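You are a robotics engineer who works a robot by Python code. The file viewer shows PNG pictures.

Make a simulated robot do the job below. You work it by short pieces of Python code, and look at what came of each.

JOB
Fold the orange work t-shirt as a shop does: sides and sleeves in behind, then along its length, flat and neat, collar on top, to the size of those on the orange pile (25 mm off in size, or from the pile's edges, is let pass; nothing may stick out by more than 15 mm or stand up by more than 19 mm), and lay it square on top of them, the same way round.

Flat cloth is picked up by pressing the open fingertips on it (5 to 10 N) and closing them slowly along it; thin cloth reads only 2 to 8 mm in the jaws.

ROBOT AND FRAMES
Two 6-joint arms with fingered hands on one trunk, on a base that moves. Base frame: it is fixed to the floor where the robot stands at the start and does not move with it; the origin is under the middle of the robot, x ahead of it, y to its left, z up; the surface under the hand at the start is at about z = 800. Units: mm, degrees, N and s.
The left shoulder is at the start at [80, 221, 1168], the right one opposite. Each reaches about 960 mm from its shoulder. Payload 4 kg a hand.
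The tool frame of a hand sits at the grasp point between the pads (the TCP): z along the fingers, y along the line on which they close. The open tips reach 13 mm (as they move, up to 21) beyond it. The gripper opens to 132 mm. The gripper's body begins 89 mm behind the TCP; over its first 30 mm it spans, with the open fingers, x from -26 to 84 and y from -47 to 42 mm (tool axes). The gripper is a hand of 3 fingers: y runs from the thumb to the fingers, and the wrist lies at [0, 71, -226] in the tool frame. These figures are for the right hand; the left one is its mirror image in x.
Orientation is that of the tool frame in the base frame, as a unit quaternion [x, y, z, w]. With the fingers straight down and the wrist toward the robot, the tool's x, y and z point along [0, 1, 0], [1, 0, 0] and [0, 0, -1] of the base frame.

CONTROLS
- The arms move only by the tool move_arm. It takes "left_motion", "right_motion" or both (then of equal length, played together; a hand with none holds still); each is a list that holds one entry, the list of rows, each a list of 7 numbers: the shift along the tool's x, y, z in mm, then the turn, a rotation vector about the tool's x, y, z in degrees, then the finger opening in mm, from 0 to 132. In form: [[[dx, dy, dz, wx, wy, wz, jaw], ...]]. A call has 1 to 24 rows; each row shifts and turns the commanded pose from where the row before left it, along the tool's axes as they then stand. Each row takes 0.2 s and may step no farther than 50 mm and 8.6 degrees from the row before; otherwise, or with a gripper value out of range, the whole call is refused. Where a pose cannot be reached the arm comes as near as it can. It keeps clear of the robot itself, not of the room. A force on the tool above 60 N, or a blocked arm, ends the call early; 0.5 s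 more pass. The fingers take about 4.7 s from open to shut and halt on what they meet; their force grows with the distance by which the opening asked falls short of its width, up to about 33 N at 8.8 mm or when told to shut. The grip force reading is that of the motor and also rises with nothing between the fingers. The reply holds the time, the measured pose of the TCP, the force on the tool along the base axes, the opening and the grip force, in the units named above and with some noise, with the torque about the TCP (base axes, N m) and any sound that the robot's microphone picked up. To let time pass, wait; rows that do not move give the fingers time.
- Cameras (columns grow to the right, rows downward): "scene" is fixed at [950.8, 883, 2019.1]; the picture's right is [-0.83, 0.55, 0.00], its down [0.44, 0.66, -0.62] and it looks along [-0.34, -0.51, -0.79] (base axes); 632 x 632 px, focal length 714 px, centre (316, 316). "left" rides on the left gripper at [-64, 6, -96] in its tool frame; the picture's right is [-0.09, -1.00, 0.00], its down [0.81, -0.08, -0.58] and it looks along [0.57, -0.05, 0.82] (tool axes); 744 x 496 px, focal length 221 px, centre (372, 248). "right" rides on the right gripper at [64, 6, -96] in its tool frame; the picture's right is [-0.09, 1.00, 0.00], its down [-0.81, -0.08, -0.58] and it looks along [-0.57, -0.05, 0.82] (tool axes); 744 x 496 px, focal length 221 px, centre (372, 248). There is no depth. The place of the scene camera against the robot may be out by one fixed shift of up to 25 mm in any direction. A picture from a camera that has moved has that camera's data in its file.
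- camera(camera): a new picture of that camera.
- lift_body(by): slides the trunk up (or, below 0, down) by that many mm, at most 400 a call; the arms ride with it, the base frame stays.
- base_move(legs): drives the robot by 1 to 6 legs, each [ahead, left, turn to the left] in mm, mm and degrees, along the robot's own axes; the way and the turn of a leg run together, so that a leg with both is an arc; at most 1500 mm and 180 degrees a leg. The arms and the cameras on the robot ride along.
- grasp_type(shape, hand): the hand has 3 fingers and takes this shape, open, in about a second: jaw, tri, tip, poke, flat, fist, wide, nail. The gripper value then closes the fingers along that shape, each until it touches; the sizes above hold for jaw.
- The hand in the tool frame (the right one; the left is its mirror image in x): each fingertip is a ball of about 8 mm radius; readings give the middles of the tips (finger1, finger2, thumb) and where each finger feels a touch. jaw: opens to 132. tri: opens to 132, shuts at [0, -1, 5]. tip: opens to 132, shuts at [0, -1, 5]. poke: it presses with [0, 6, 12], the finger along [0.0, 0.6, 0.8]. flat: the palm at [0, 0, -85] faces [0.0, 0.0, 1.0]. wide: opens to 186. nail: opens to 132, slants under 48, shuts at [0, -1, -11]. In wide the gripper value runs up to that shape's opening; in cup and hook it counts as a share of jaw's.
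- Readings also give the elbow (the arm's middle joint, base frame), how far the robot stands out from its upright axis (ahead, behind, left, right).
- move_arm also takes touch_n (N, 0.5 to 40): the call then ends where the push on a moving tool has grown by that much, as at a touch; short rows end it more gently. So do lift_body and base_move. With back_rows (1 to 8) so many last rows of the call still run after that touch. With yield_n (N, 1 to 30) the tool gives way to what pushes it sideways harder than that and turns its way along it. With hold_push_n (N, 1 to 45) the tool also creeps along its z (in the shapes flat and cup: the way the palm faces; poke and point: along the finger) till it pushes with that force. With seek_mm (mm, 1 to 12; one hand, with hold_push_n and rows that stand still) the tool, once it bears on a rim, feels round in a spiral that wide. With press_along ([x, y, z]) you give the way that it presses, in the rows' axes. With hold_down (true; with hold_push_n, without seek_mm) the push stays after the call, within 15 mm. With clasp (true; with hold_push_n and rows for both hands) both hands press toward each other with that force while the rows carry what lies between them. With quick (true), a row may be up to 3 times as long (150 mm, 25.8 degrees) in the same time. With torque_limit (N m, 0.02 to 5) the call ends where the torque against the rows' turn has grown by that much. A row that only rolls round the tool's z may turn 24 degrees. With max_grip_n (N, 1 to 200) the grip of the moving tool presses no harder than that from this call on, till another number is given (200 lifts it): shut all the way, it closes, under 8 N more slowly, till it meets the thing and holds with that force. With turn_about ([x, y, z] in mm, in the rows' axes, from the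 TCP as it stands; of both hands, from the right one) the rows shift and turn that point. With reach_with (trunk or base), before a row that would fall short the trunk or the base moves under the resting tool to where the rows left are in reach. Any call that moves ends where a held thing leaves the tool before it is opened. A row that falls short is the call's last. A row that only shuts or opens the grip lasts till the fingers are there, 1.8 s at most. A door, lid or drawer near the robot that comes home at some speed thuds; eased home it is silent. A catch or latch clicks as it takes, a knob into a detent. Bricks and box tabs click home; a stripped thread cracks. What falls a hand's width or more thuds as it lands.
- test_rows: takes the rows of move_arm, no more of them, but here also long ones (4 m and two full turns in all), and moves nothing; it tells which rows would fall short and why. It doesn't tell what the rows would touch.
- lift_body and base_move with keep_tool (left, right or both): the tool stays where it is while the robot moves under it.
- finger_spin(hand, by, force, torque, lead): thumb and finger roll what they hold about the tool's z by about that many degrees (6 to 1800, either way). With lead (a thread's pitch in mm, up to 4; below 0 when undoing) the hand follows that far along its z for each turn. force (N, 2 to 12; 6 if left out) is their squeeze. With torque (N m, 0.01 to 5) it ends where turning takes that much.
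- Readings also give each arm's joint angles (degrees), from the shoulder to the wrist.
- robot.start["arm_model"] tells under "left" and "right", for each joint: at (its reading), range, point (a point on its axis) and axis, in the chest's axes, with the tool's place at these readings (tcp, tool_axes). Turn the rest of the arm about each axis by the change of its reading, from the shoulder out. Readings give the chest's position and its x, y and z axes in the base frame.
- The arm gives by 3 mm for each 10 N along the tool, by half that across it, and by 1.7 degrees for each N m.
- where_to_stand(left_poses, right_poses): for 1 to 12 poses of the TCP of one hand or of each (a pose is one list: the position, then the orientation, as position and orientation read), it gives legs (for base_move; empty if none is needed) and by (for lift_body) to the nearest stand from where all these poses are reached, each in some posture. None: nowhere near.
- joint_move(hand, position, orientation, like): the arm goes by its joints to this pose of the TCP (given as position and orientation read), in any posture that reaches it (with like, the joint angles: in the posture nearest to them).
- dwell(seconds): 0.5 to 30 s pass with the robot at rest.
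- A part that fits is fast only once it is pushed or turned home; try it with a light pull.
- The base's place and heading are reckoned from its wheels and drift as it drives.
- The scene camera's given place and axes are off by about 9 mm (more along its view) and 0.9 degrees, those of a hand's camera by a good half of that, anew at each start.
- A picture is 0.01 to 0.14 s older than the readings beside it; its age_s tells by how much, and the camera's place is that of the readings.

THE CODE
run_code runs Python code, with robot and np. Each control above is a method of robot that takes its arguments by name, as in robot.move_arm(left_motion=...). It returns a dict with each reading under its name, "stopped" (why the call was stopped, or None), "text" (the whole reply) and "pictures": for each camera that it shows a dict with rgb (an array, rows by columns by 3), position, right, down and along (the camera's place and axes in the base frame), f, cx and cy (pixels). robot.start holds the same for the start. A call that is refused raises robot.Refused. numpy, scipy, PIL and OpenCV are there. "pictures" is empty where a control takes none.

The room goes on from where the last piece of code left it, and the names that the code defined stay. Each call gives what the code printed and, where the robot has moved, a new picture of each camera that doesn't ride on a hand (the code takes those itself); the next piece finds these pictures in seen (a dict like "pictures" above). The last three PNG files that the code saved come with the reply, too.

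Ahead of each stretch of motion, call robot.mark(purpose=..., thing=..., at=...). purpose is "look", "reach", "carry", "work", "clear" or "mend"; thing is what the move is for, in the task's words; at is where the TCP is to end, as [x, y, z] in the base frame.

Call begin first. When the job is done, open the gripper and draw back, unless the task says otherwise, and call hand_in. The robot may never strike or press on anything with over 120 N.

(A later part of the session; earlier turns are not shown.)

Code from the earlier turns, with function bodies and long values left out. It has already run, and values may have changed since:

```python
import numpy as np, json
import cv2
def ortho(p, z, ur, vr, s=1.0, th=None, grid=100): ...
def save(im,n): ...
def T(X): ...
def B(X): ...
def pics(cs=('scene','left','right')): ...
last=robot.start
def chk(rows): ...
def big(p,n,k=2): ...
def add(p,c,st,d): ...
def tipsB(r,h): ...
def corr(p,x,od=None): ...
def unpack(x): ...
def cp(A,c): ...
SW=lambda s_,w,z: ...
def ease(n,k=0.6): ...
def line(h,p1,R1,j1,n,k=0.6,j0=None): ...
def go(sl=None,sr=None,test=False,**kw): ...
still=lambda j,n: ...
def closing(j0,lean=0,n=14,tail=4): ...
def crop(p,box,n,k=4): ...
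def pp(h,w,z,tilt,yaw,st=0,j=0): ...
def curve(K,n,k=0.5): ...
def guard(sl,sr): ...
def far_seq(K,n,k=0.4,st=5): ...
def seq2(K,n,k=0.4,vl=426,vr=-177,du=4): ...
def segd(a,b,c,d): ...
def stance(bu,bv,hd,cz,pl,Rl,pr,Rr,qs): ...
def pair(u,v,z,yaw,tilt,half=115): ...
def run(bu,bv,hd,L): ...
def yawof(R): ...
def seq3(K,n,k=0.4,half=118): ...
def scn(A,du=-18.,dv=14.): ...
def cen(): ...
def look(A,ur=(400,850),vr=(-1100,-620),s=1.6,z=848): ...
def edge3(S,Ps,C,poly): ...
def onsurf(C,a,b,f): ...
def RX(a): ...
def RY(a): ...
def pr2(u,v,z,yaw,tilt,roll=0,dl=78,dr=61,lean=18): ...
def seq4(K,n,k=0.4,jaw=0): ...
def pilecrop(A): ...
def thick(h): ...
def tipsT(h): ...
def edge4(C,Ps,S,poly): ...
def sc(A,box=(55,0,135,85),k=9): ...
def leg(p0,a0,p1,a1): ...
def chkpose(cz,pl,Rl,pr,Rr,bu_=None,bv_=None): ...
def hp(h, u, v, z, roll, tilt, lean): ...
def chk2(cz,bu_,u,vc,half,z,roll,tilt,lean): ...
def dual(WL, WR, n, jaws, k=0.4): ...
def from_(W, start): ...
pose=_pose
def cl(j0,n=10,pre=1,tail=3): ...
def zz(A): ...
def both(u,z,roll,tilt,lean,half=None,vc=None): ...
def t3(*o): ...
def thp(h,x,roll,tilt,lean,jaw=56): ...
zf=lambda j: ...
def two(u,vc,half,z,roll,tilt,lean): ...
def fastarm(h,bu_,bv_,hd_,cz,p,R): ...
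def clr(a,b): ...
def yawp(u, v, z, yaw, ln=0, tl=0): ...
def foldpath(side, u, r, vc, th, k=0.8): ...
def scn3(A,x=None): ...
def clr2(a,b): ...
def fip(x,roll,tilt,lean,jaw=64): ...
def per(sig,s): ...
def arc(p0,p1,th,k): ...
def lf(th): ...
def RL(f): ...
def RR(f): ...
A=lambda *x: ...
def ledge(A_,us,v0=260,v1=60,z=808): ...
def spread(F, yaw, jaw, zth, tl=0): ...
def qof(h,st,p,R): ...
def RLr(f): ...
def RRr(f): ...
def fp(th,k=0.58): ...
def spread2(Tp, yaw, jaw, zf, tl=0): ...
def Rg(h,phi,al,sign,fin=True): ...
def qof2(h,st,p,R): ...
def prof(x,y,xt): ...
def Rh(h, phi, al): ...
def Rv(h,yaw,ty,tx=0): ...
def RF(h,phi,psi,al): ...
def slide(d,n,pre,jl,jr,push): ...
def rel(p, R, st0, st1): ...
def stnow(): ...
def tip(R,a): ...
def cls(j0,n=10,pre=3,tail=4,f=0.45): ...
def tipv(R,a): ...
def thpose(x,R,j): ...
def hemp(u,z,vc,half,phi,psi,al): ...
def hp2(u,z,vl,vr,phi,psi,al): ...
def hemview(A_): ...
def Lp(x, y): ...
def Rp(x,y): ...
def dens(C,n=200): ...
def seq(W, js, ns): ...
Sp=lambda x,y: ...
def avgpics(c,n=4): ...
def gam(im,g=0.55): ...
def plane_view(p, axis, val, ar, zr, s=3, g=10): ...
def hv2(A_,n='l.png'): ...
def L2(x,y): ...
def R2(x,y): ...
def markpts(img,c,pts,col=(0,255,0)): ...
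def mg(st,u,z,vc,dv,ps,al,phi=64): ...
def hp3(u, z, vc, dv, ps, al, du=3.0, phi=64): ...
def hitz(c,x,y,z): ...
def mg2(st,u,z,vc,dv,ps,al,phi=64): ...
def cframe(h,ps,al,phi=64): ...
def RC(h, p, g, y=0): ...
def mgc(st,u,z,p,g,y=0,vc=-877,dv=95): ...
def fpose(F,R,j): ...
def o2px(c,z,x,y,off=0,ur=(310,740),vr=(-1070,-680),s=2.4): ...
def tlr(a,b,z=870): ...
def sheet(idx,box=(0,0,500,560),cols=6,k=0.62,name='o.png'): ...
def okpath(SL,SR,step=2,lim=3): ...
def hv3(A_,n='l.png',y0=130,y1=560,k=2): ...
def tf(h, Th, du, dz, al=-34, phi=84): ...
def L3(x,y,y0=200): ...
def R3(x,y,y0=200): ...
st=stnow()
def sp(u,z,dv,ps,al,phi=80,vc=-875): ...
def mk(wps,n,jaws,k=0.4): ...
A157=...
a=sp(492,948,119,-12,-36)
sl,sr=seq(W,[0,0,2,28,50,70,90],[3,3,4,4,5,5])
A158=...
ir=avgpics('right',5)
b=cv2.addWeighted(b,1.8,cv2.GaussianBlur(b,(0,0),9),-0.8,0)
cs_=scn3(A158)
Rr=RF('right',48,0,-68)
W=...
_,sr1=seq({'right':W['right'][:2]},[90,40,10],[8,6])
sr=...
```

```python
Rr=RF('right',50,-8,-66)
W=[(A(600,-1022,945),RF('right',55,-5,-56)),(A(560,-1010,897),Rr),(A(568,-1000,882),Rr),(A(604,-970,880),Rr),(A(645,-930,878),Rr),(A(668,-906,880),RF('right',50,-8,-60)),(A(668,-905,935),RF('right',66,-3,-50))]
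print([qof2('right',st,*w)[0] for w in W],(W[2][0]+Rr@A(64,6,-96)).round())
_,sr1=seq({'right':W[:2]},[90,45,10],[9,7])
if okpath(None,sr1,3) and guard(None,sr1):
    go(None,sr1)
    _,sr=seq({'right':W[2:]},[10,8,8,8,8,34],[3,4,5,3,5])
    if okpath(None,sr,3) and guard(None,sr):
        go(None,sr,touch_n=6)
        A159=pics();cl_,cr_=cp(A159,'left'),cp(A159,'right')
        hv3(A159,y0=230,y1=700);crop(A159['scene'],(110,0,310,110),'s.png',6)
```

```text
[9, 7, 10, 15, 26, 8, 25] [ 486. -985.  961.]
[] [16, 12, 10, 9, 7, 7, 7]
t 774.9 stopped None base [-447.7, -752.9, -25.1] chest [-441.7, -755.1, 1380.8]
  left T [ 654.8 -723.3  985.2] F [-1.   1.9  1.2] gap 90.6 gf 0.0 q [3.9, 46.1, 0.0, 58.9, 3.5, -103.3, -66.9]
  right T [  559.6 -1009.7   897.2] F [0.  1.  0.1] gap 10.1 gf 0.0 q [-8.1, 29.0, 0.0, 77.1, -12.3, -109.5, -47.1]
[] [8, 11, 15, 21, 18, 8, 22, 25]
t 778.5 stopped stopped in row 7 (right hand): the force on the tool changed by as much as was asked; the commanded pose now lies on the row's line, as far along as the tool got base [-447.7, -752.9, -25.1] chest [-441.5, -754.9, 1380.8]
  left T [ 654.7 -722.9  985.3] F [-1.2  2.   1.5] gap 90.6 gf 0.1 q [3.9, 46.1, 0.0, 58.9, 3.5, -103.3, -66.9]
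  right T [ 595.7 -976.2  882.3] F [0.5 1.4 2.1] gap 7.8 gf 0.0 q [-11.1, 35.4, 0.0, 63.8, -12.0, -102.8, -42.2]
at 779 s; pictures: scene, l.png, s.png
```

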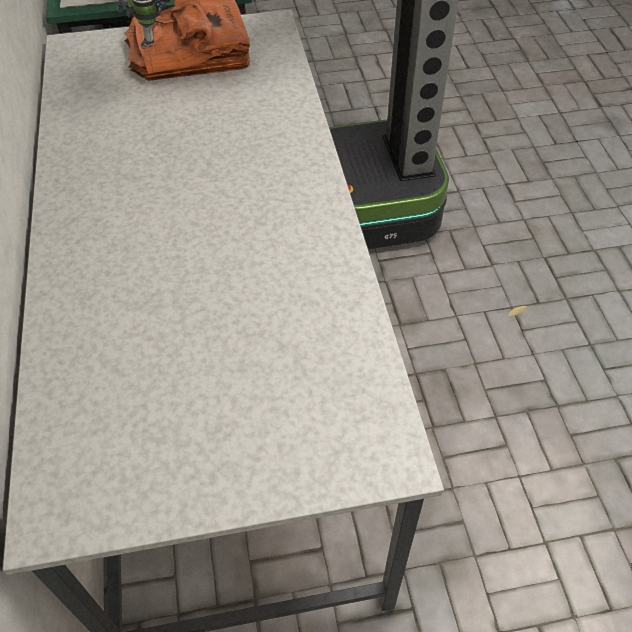

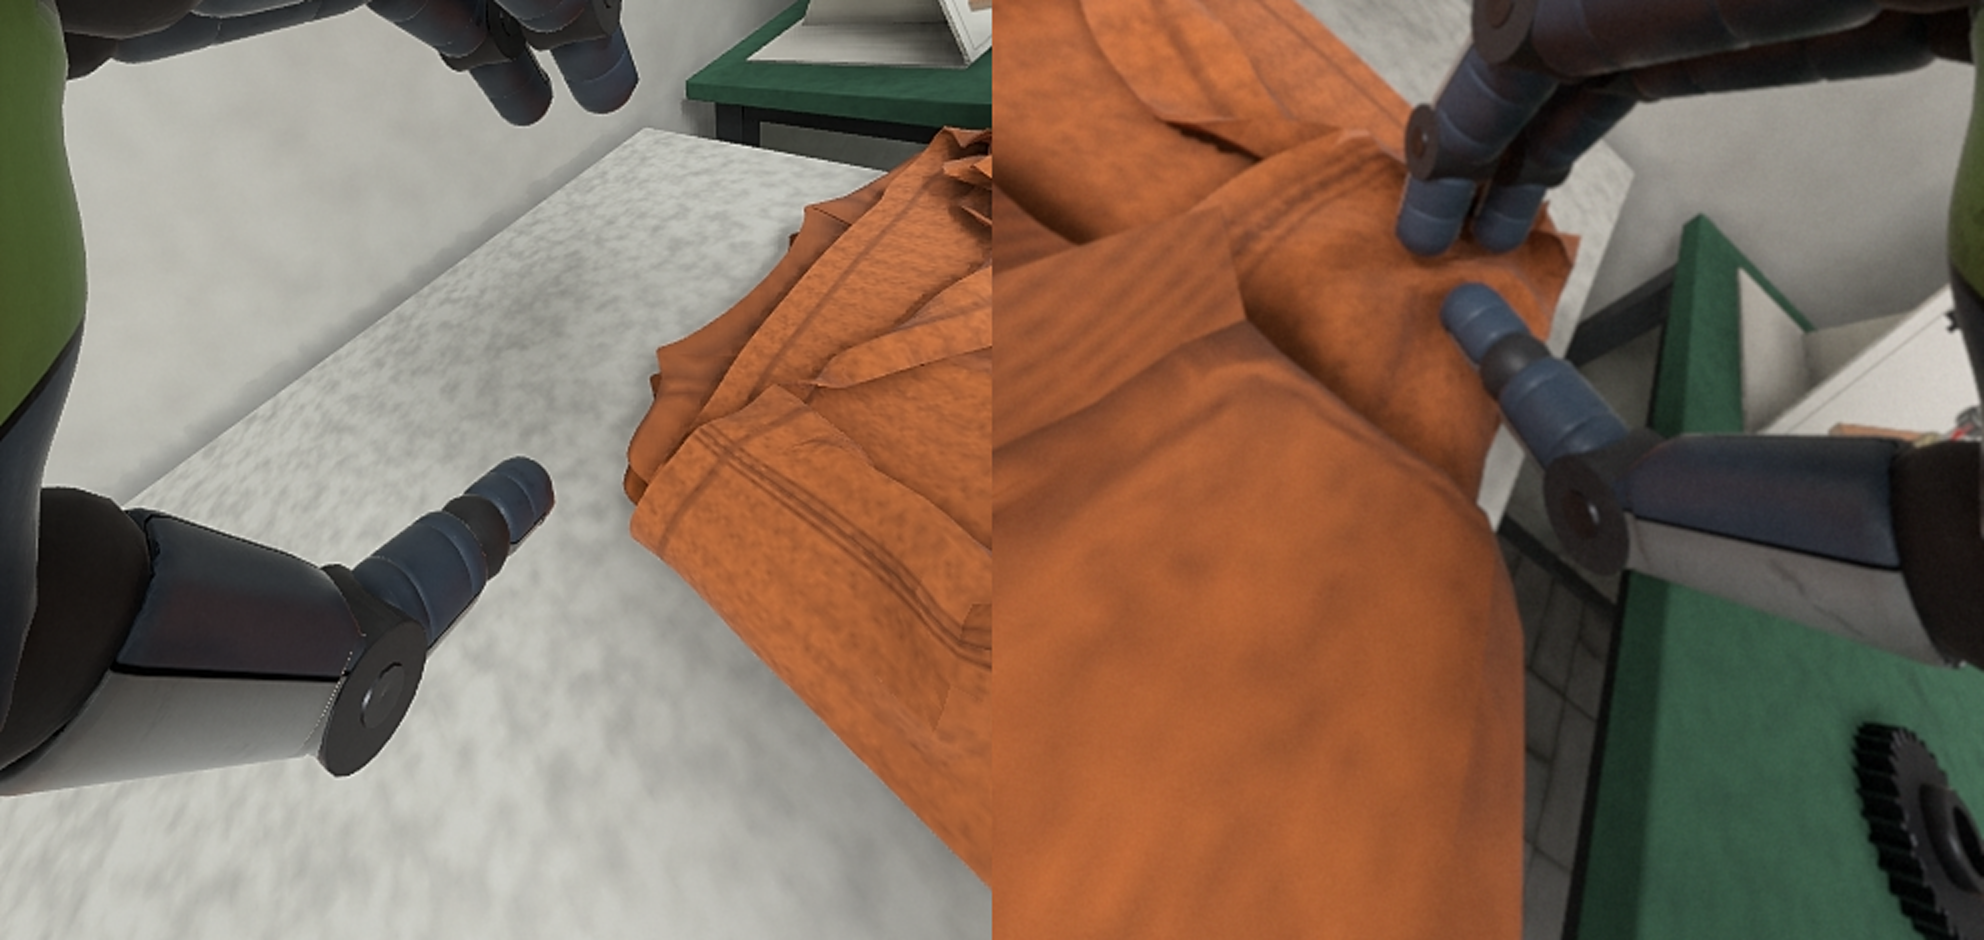

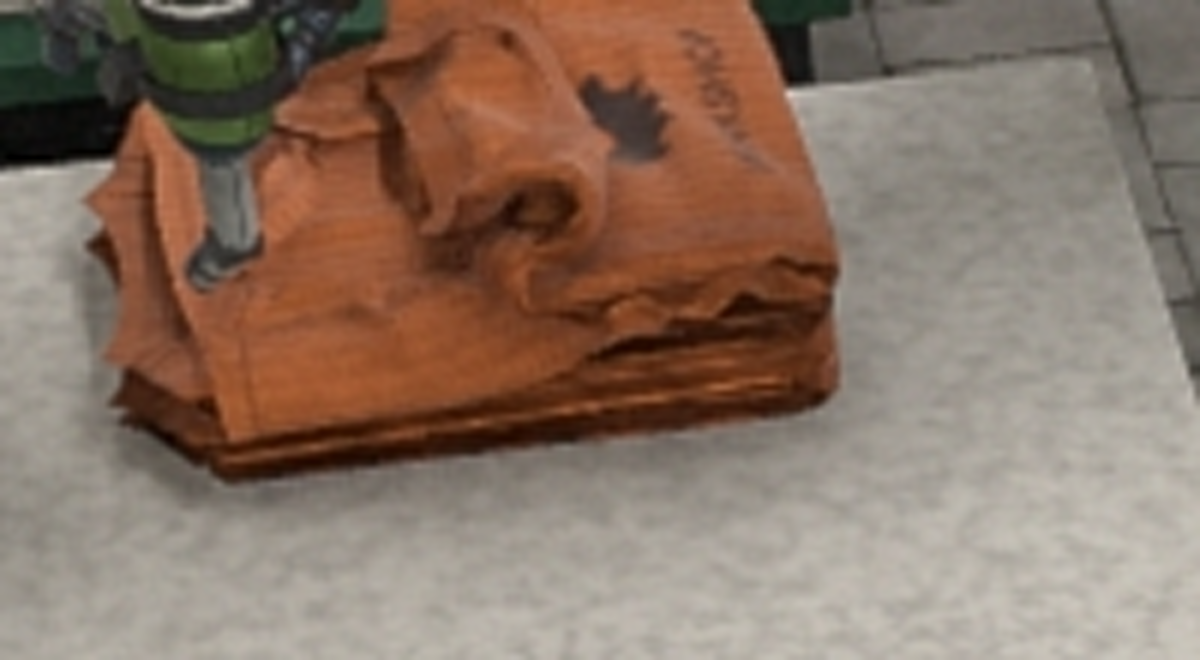

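```python
import inspect
A160=pics()
print(A160.keys())
print(last['text'])
```

```text
dict_keys(['scene', 'left', 'right'])
time: 778.5
left_position: [320.2, -921.3, 985.3]
left_orientation: [0.928, 0.01, 0.005, 0.373]
left_ft_force: [-0.3, 2.3, 1.5]
left_wrist_torque: [-0.13, -0.06, 0.02]
left_finger_gap: 90.6
left_gripper_force: 0.1
left_shape: jaw
left_fingertips: [[-11.4, 52.9, 4.7], [11.8, 51.8, 6.6], [0.4, -53.5, 4.1]]
left_joint angles: [3.9, 46.1, 0.0, 58.9, 3.5, -103.3, -66.9]
left_elbow: [-4.0, -693.0, 1148.0]
right_position: [166.9, -1131.4, 882.3]
right_orientation: [0.495, 0.829, 0.187, 0.178]
right_ft_force: [1.0, 1.1, 2.1]
right_wrist_torque: [-0.17, 0.01, -0.01]
right_finger_gap: 7.8
right_gripper_force: 0.0
right_shape: jaw
right_fingertips: [[12.0, 12.0, 5.0], [-12.9, 11.9, 5.5], [0.0, -12.0, 4.0]]
right_joint angles: [-11.1, 35.4, 0.0, 63.8, -12.0, -102.8, -42.2]
right_elbow: [-226.0, -1047.0, 1097.0]
right joints allow a turn about the tool's z of: [220.0, -120.0]
trunk travel left (down, up): [-633.0, 207.0]
robot x, y, heading: [-447.7, -752.9, -25.1]
stands out: [810.0, 290.0, 310.0, 300.0]
chest position: [-441.5, -754.9, 1380.8]
chest axes: [[0.9069, -0.4214, -0.0036], [0.4214, 0.9069, -0.0005], [0.0035, -0.0011, 1.0]]
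stopped in row 7 (right hand): the force on the tool changed by as much as was asked; the commanded pose now lies on the row's line, as far along as the tool got
at 779 s; pictures: none, as the robot has not moved
```

```python
crop(A160['scene'],(110,0,310,110),'s.png',6)
hv3(A160,y0=60,y1=700,k=2)
print(pose(last,'left'),pose(last,'right'))
print(tipsT('left'),tipsT('right'))
save(ortho(cp(A160,'left'),865,(300,760),(-1080,-660),2.2,grid=50),'o.png')
```

```text
(array([ 654.7, -722.9,  985.3]), array([[ 0.9,  0.3,  0.3],
       [ 0.4, -0.7, -0.6],
       [ 0. ,  0.7, -0.7]])) (array([ 595.7, -976.2,  882.3]), array([[-0.8,  0.5,  0.4],
       [ 0.6,  0.7,  0.3],
       [-0.1,  0.5, -0.9]]))
[array([ 661.3, -765.4, 1018.5]), array([ 682.7, -756.4, 1016.4]), array([ 640.4, -690.1,  945.3])] [array([ 594.8, -958.6,  882.5]), array([ 613.9, -974.5,  884.7]), array([ 591. , -983.4,  873. ])]
at 779 s; pictures: s.png, l.png, o.png
```

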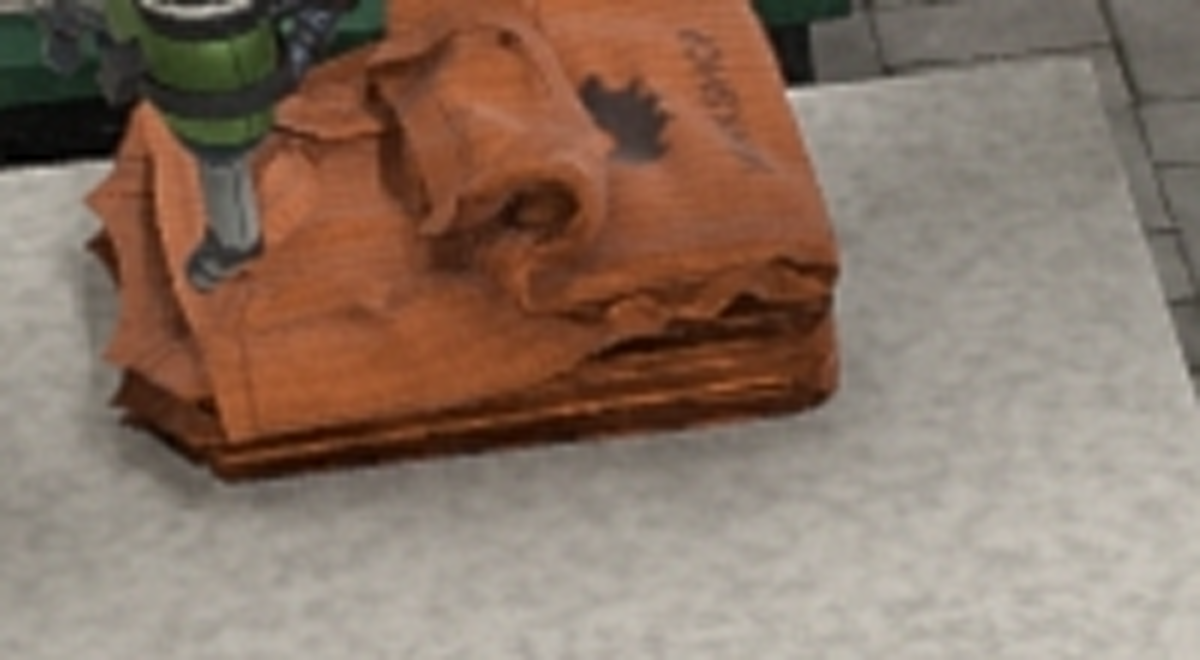

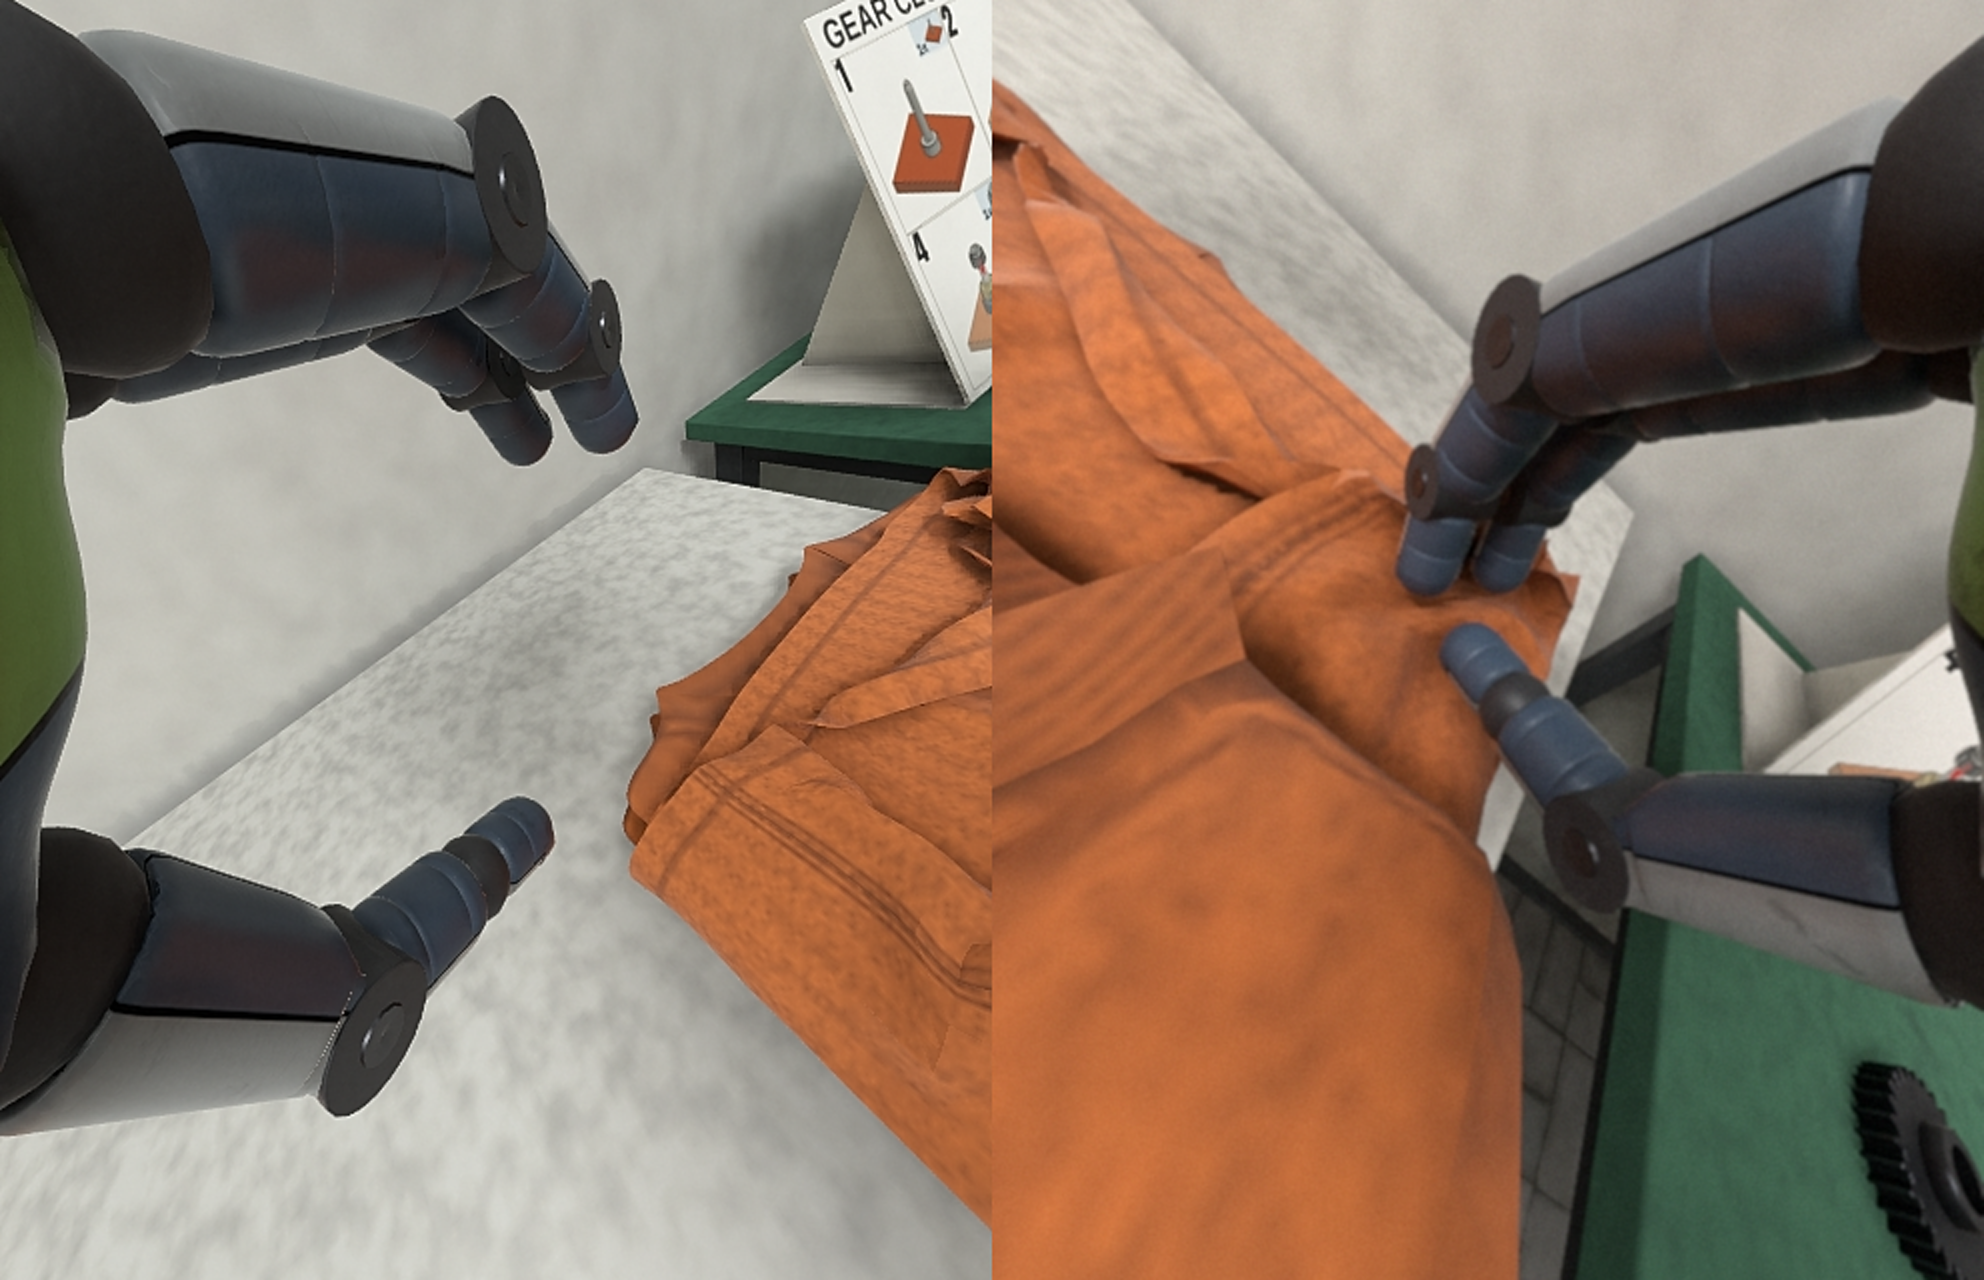

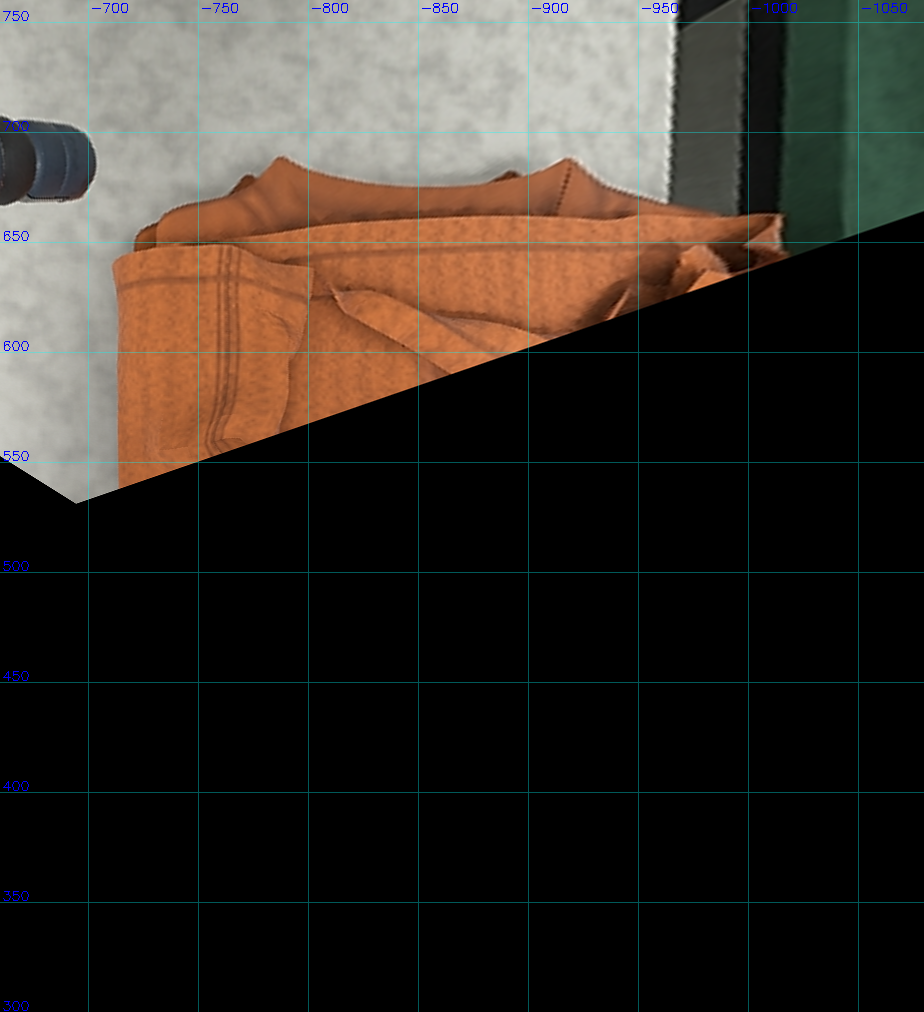

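```python
crop(A160['scene'],(60,0,400,220),'s.png',4)
a=np.rot90(A160['right']['rgb'],1)
save(cv2.resize(gam(a[100:520,0:380]) if False else a[100:520,0:380],None,fx=3.5,fy=3.5,interpolation=cv2.INTER_CUBIC),'r.png')
save(ortho(cp(A160,'right'),875,(450,760),(-1080,-700),2.8,grid=50),'o.png')
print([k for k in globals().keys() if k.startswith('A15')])
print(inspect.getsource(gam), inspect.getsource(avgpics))
```

```text
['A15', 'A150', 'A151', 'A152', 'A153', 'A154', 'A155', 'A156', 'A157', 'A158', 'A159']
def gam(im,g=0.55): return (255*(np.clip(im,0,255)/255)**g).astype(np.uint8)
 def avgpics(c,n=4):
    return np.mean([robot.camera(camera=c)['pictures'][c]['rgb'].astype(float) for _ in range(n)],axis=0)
at 779 s; pictures: s.png, r.png, o.png
```

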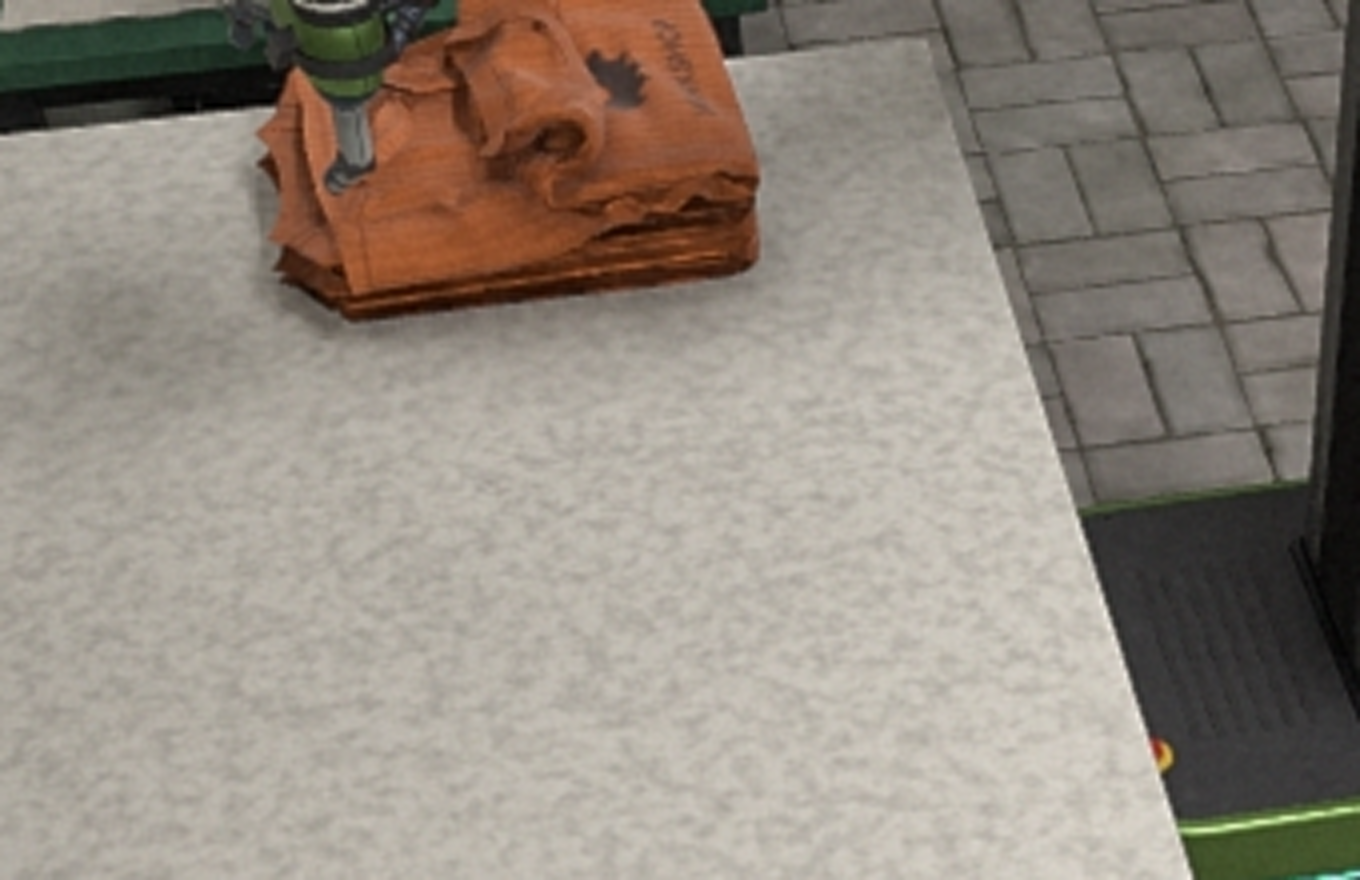

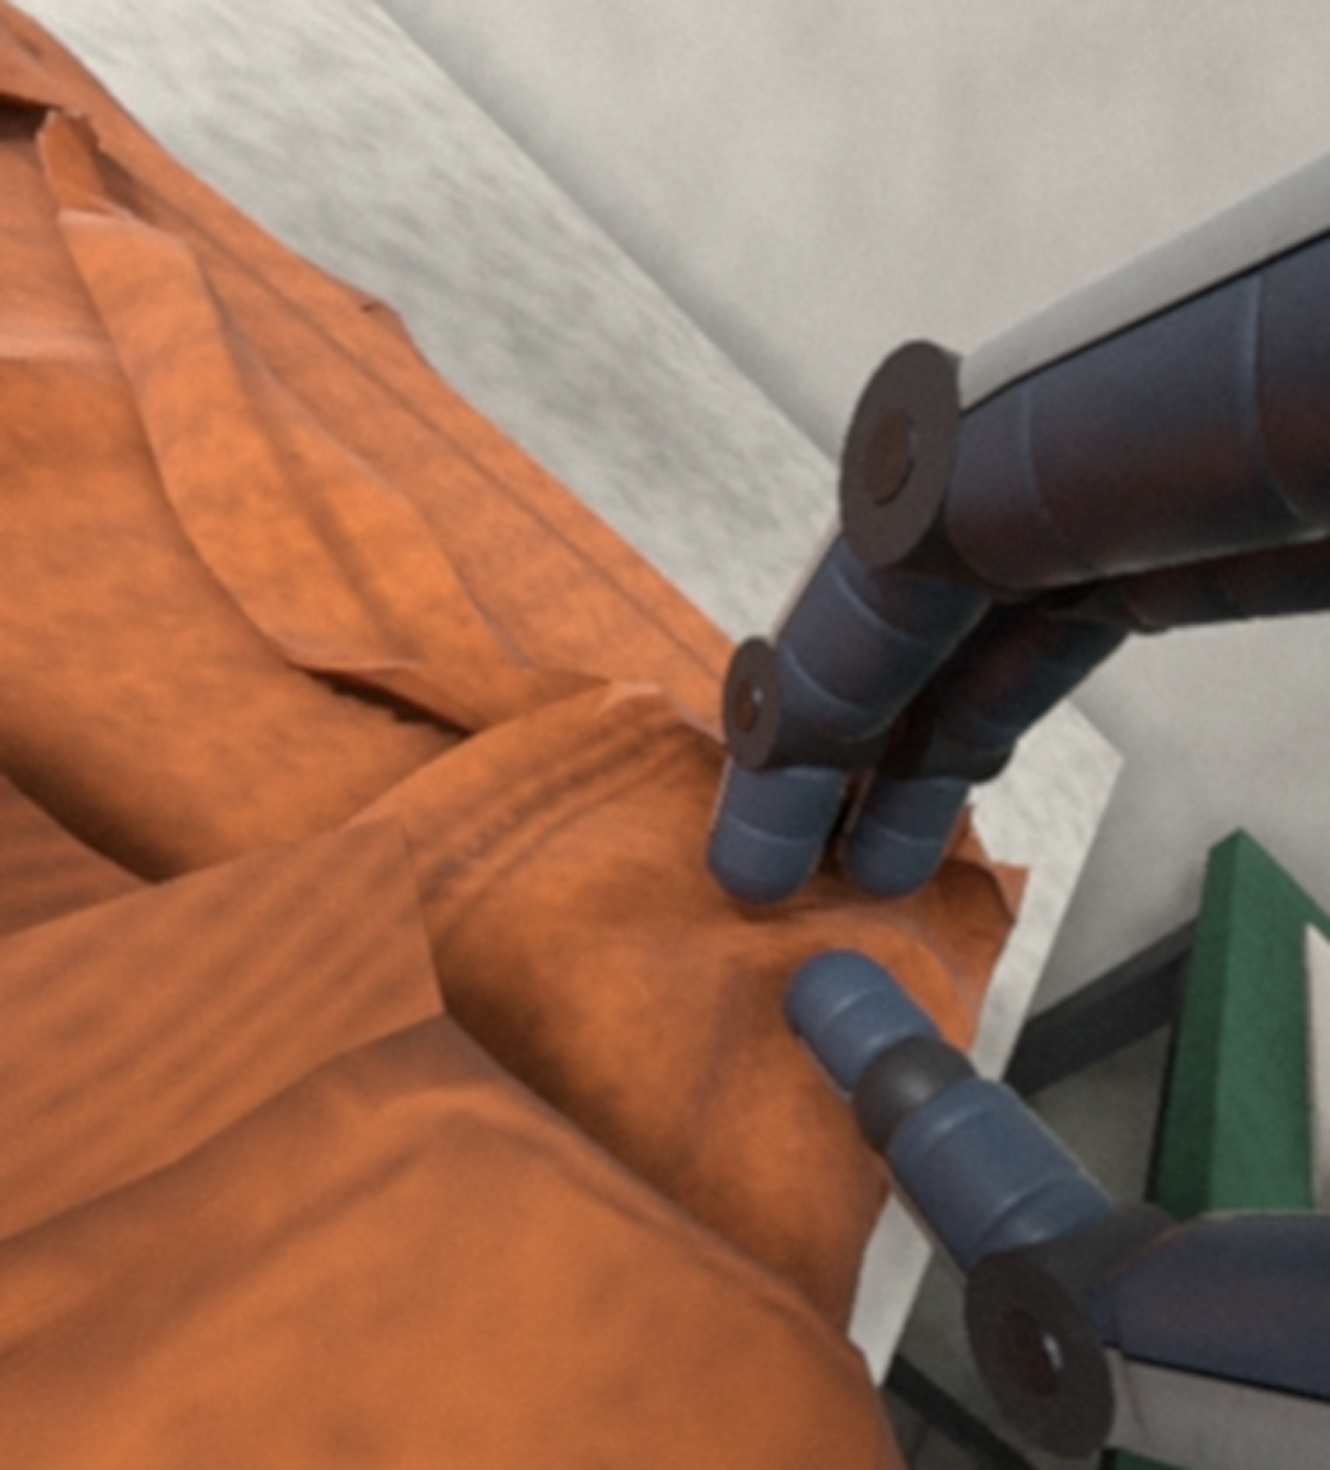

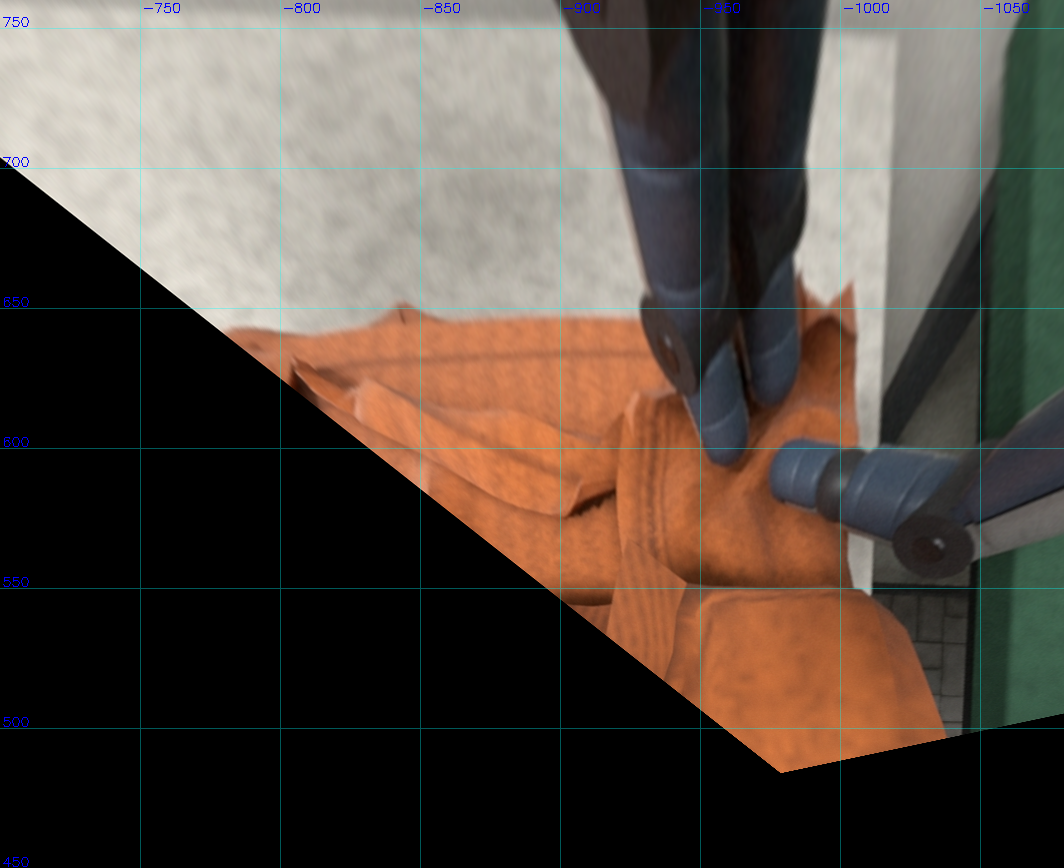

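```python
a=np.rot90(avgpics('left',4),-1).astype(np.uint8)
save(cv2.resize(a[270:450,340:496],None,fx=7,fy=7,interpolation=cv2.INTER_CUBIC),'l.png')
a=np.rot90(A158['right']['rgb'],1)
save(cv2.resize(a[60:600,:],None,fx=2.4,fy=2.4,interpolation=cv2.INTER_CUBIC),'r.png')
save(ortho(cp(A158,'right'),875,(450,760),(-1080,-700),2.8,grid=50),'o.png')
```

```text
at 779 s; pictures: l.png, r.png, o.png
```

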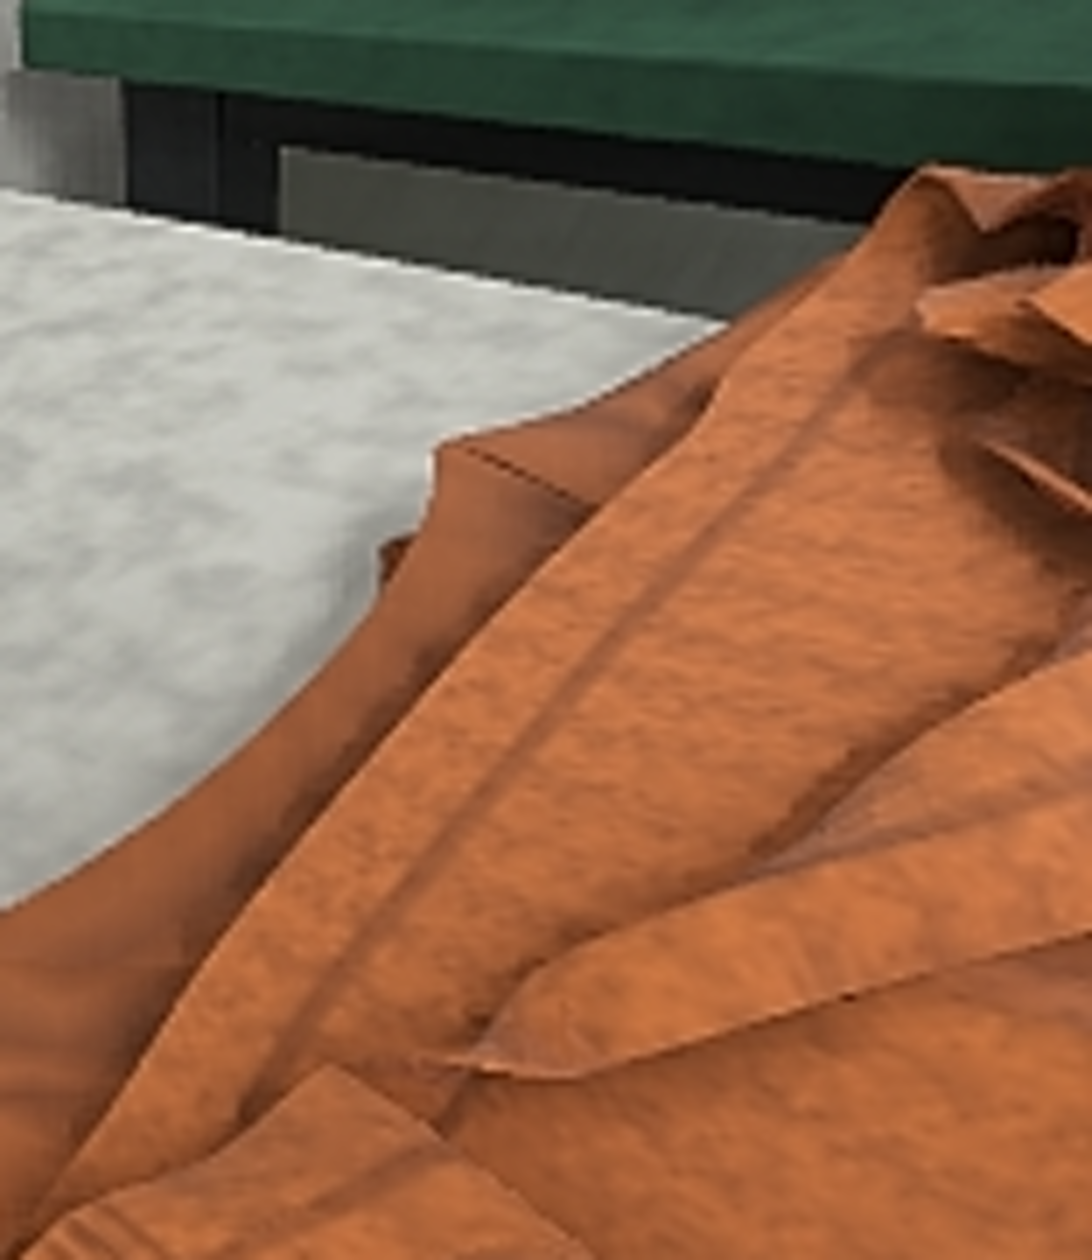

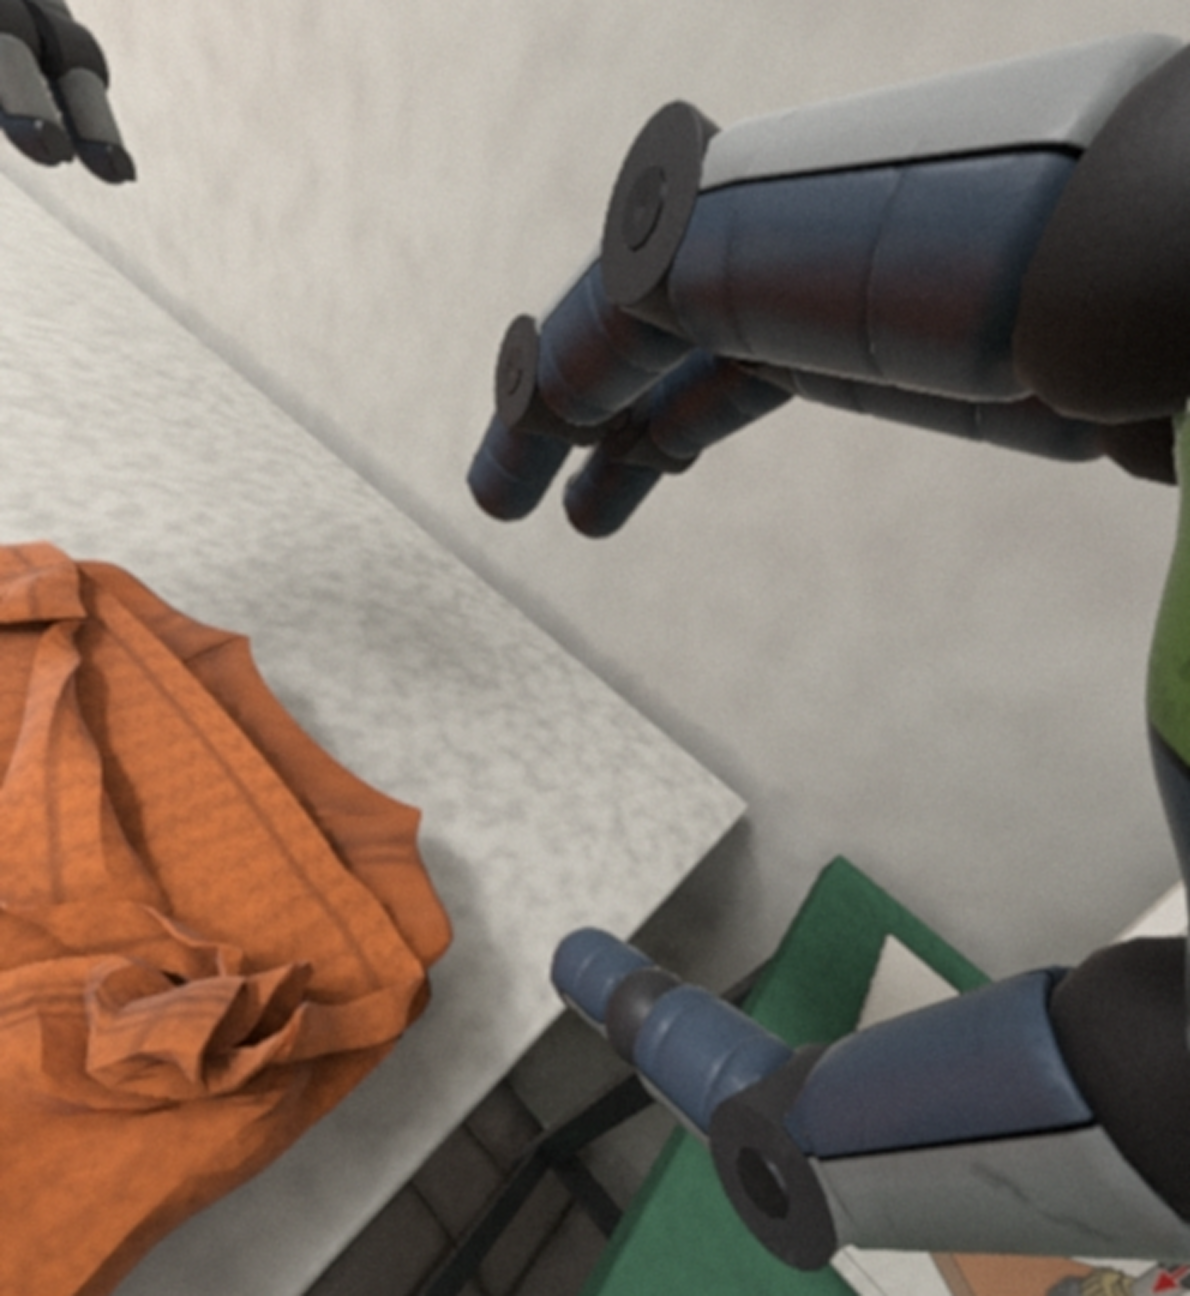

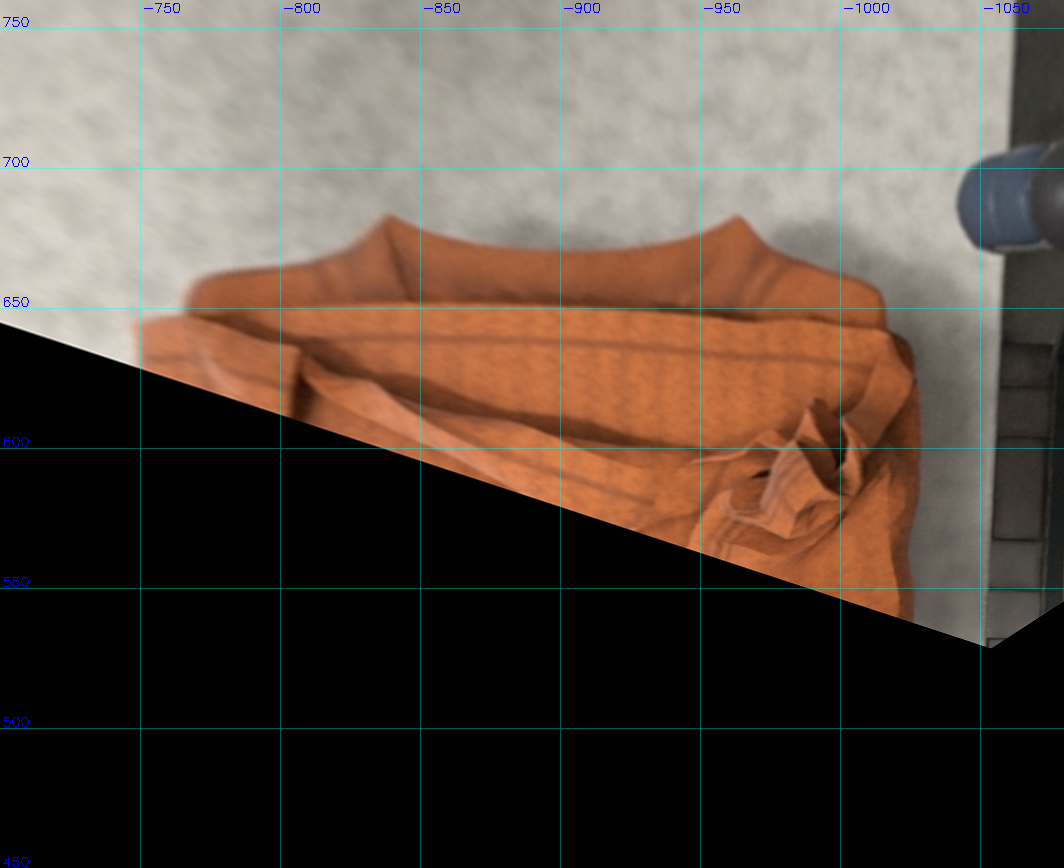

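```python
st=stnow()
R1=RF('right',66,0,-58)
for P_,R_ in ((A(610,-935,955),R1),(A(600,-800,880),R1)):
    print(qof2('right',st,P_,R_)[0],'cam',(P_+R_@A(64,6,-96)).round(), 'wrist',(P_+R_@A(0,71,-226)).round())
print(R1.round(2))
p0,R0=pose(last,'right')
SL,SR=seq({'right':[(p0+A(0,2,25),R0),(A(615,-975,965),R1)]},[8,16,52],[3,7])
print(okpath(SL,SR),guard(SL,SR))
robot.mark(purpose='mend',thing='orange t-shirt: hem flaps',at=list(B(A(615,-975,965))))
r=go(SL,SR)
A161=pics()
a=np.rot90(A161['right']['rgb'],1)
save(cv2.resize(a[100:660,:],None,fx=2.4,fy=2.4,interpolation=cv2.INTER_CUBIC),'r.png')
save(ortho(cp(A161,'right'),868,(450,760),(-1080,-700),2.8,grid=50),'o.png')
```

```text
9 cam [ 533. -951. 1040.] wrist [ 586. -989. 1184.]
9 cam [ 523. -816.  965.] wrist [ 576. -854. 1109.]
[[-0.9  0.3  0.2]
 [ 0.4  0.8  0.5]
 [ 0.   0.5 -0.8]]
[] [12, 10, 9, 8, 8, 8]
True True
t 781.9 stopped None base [-447.7, -752.9, -25.1] chest [-441.2, -755.3, 1380.8]
  left T [ 654.8 -723.2  985.2] F [-1.2  2.2  1.4] gap 90.6 gf 0.0 q [3.9, 46.0, 0.0, 59.1, 3.5, -103.4, -66.8]
  right T [ 614.4 -976.8  963.6] F [-1.6  0.6 -0.6] gap 50.7 gf 0.2 q [-7.3, 45.1, 0.0, 59.9, -7.3, -108.8, -62.6]
at 782 s; pictures: scene, r.png, o.png
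```

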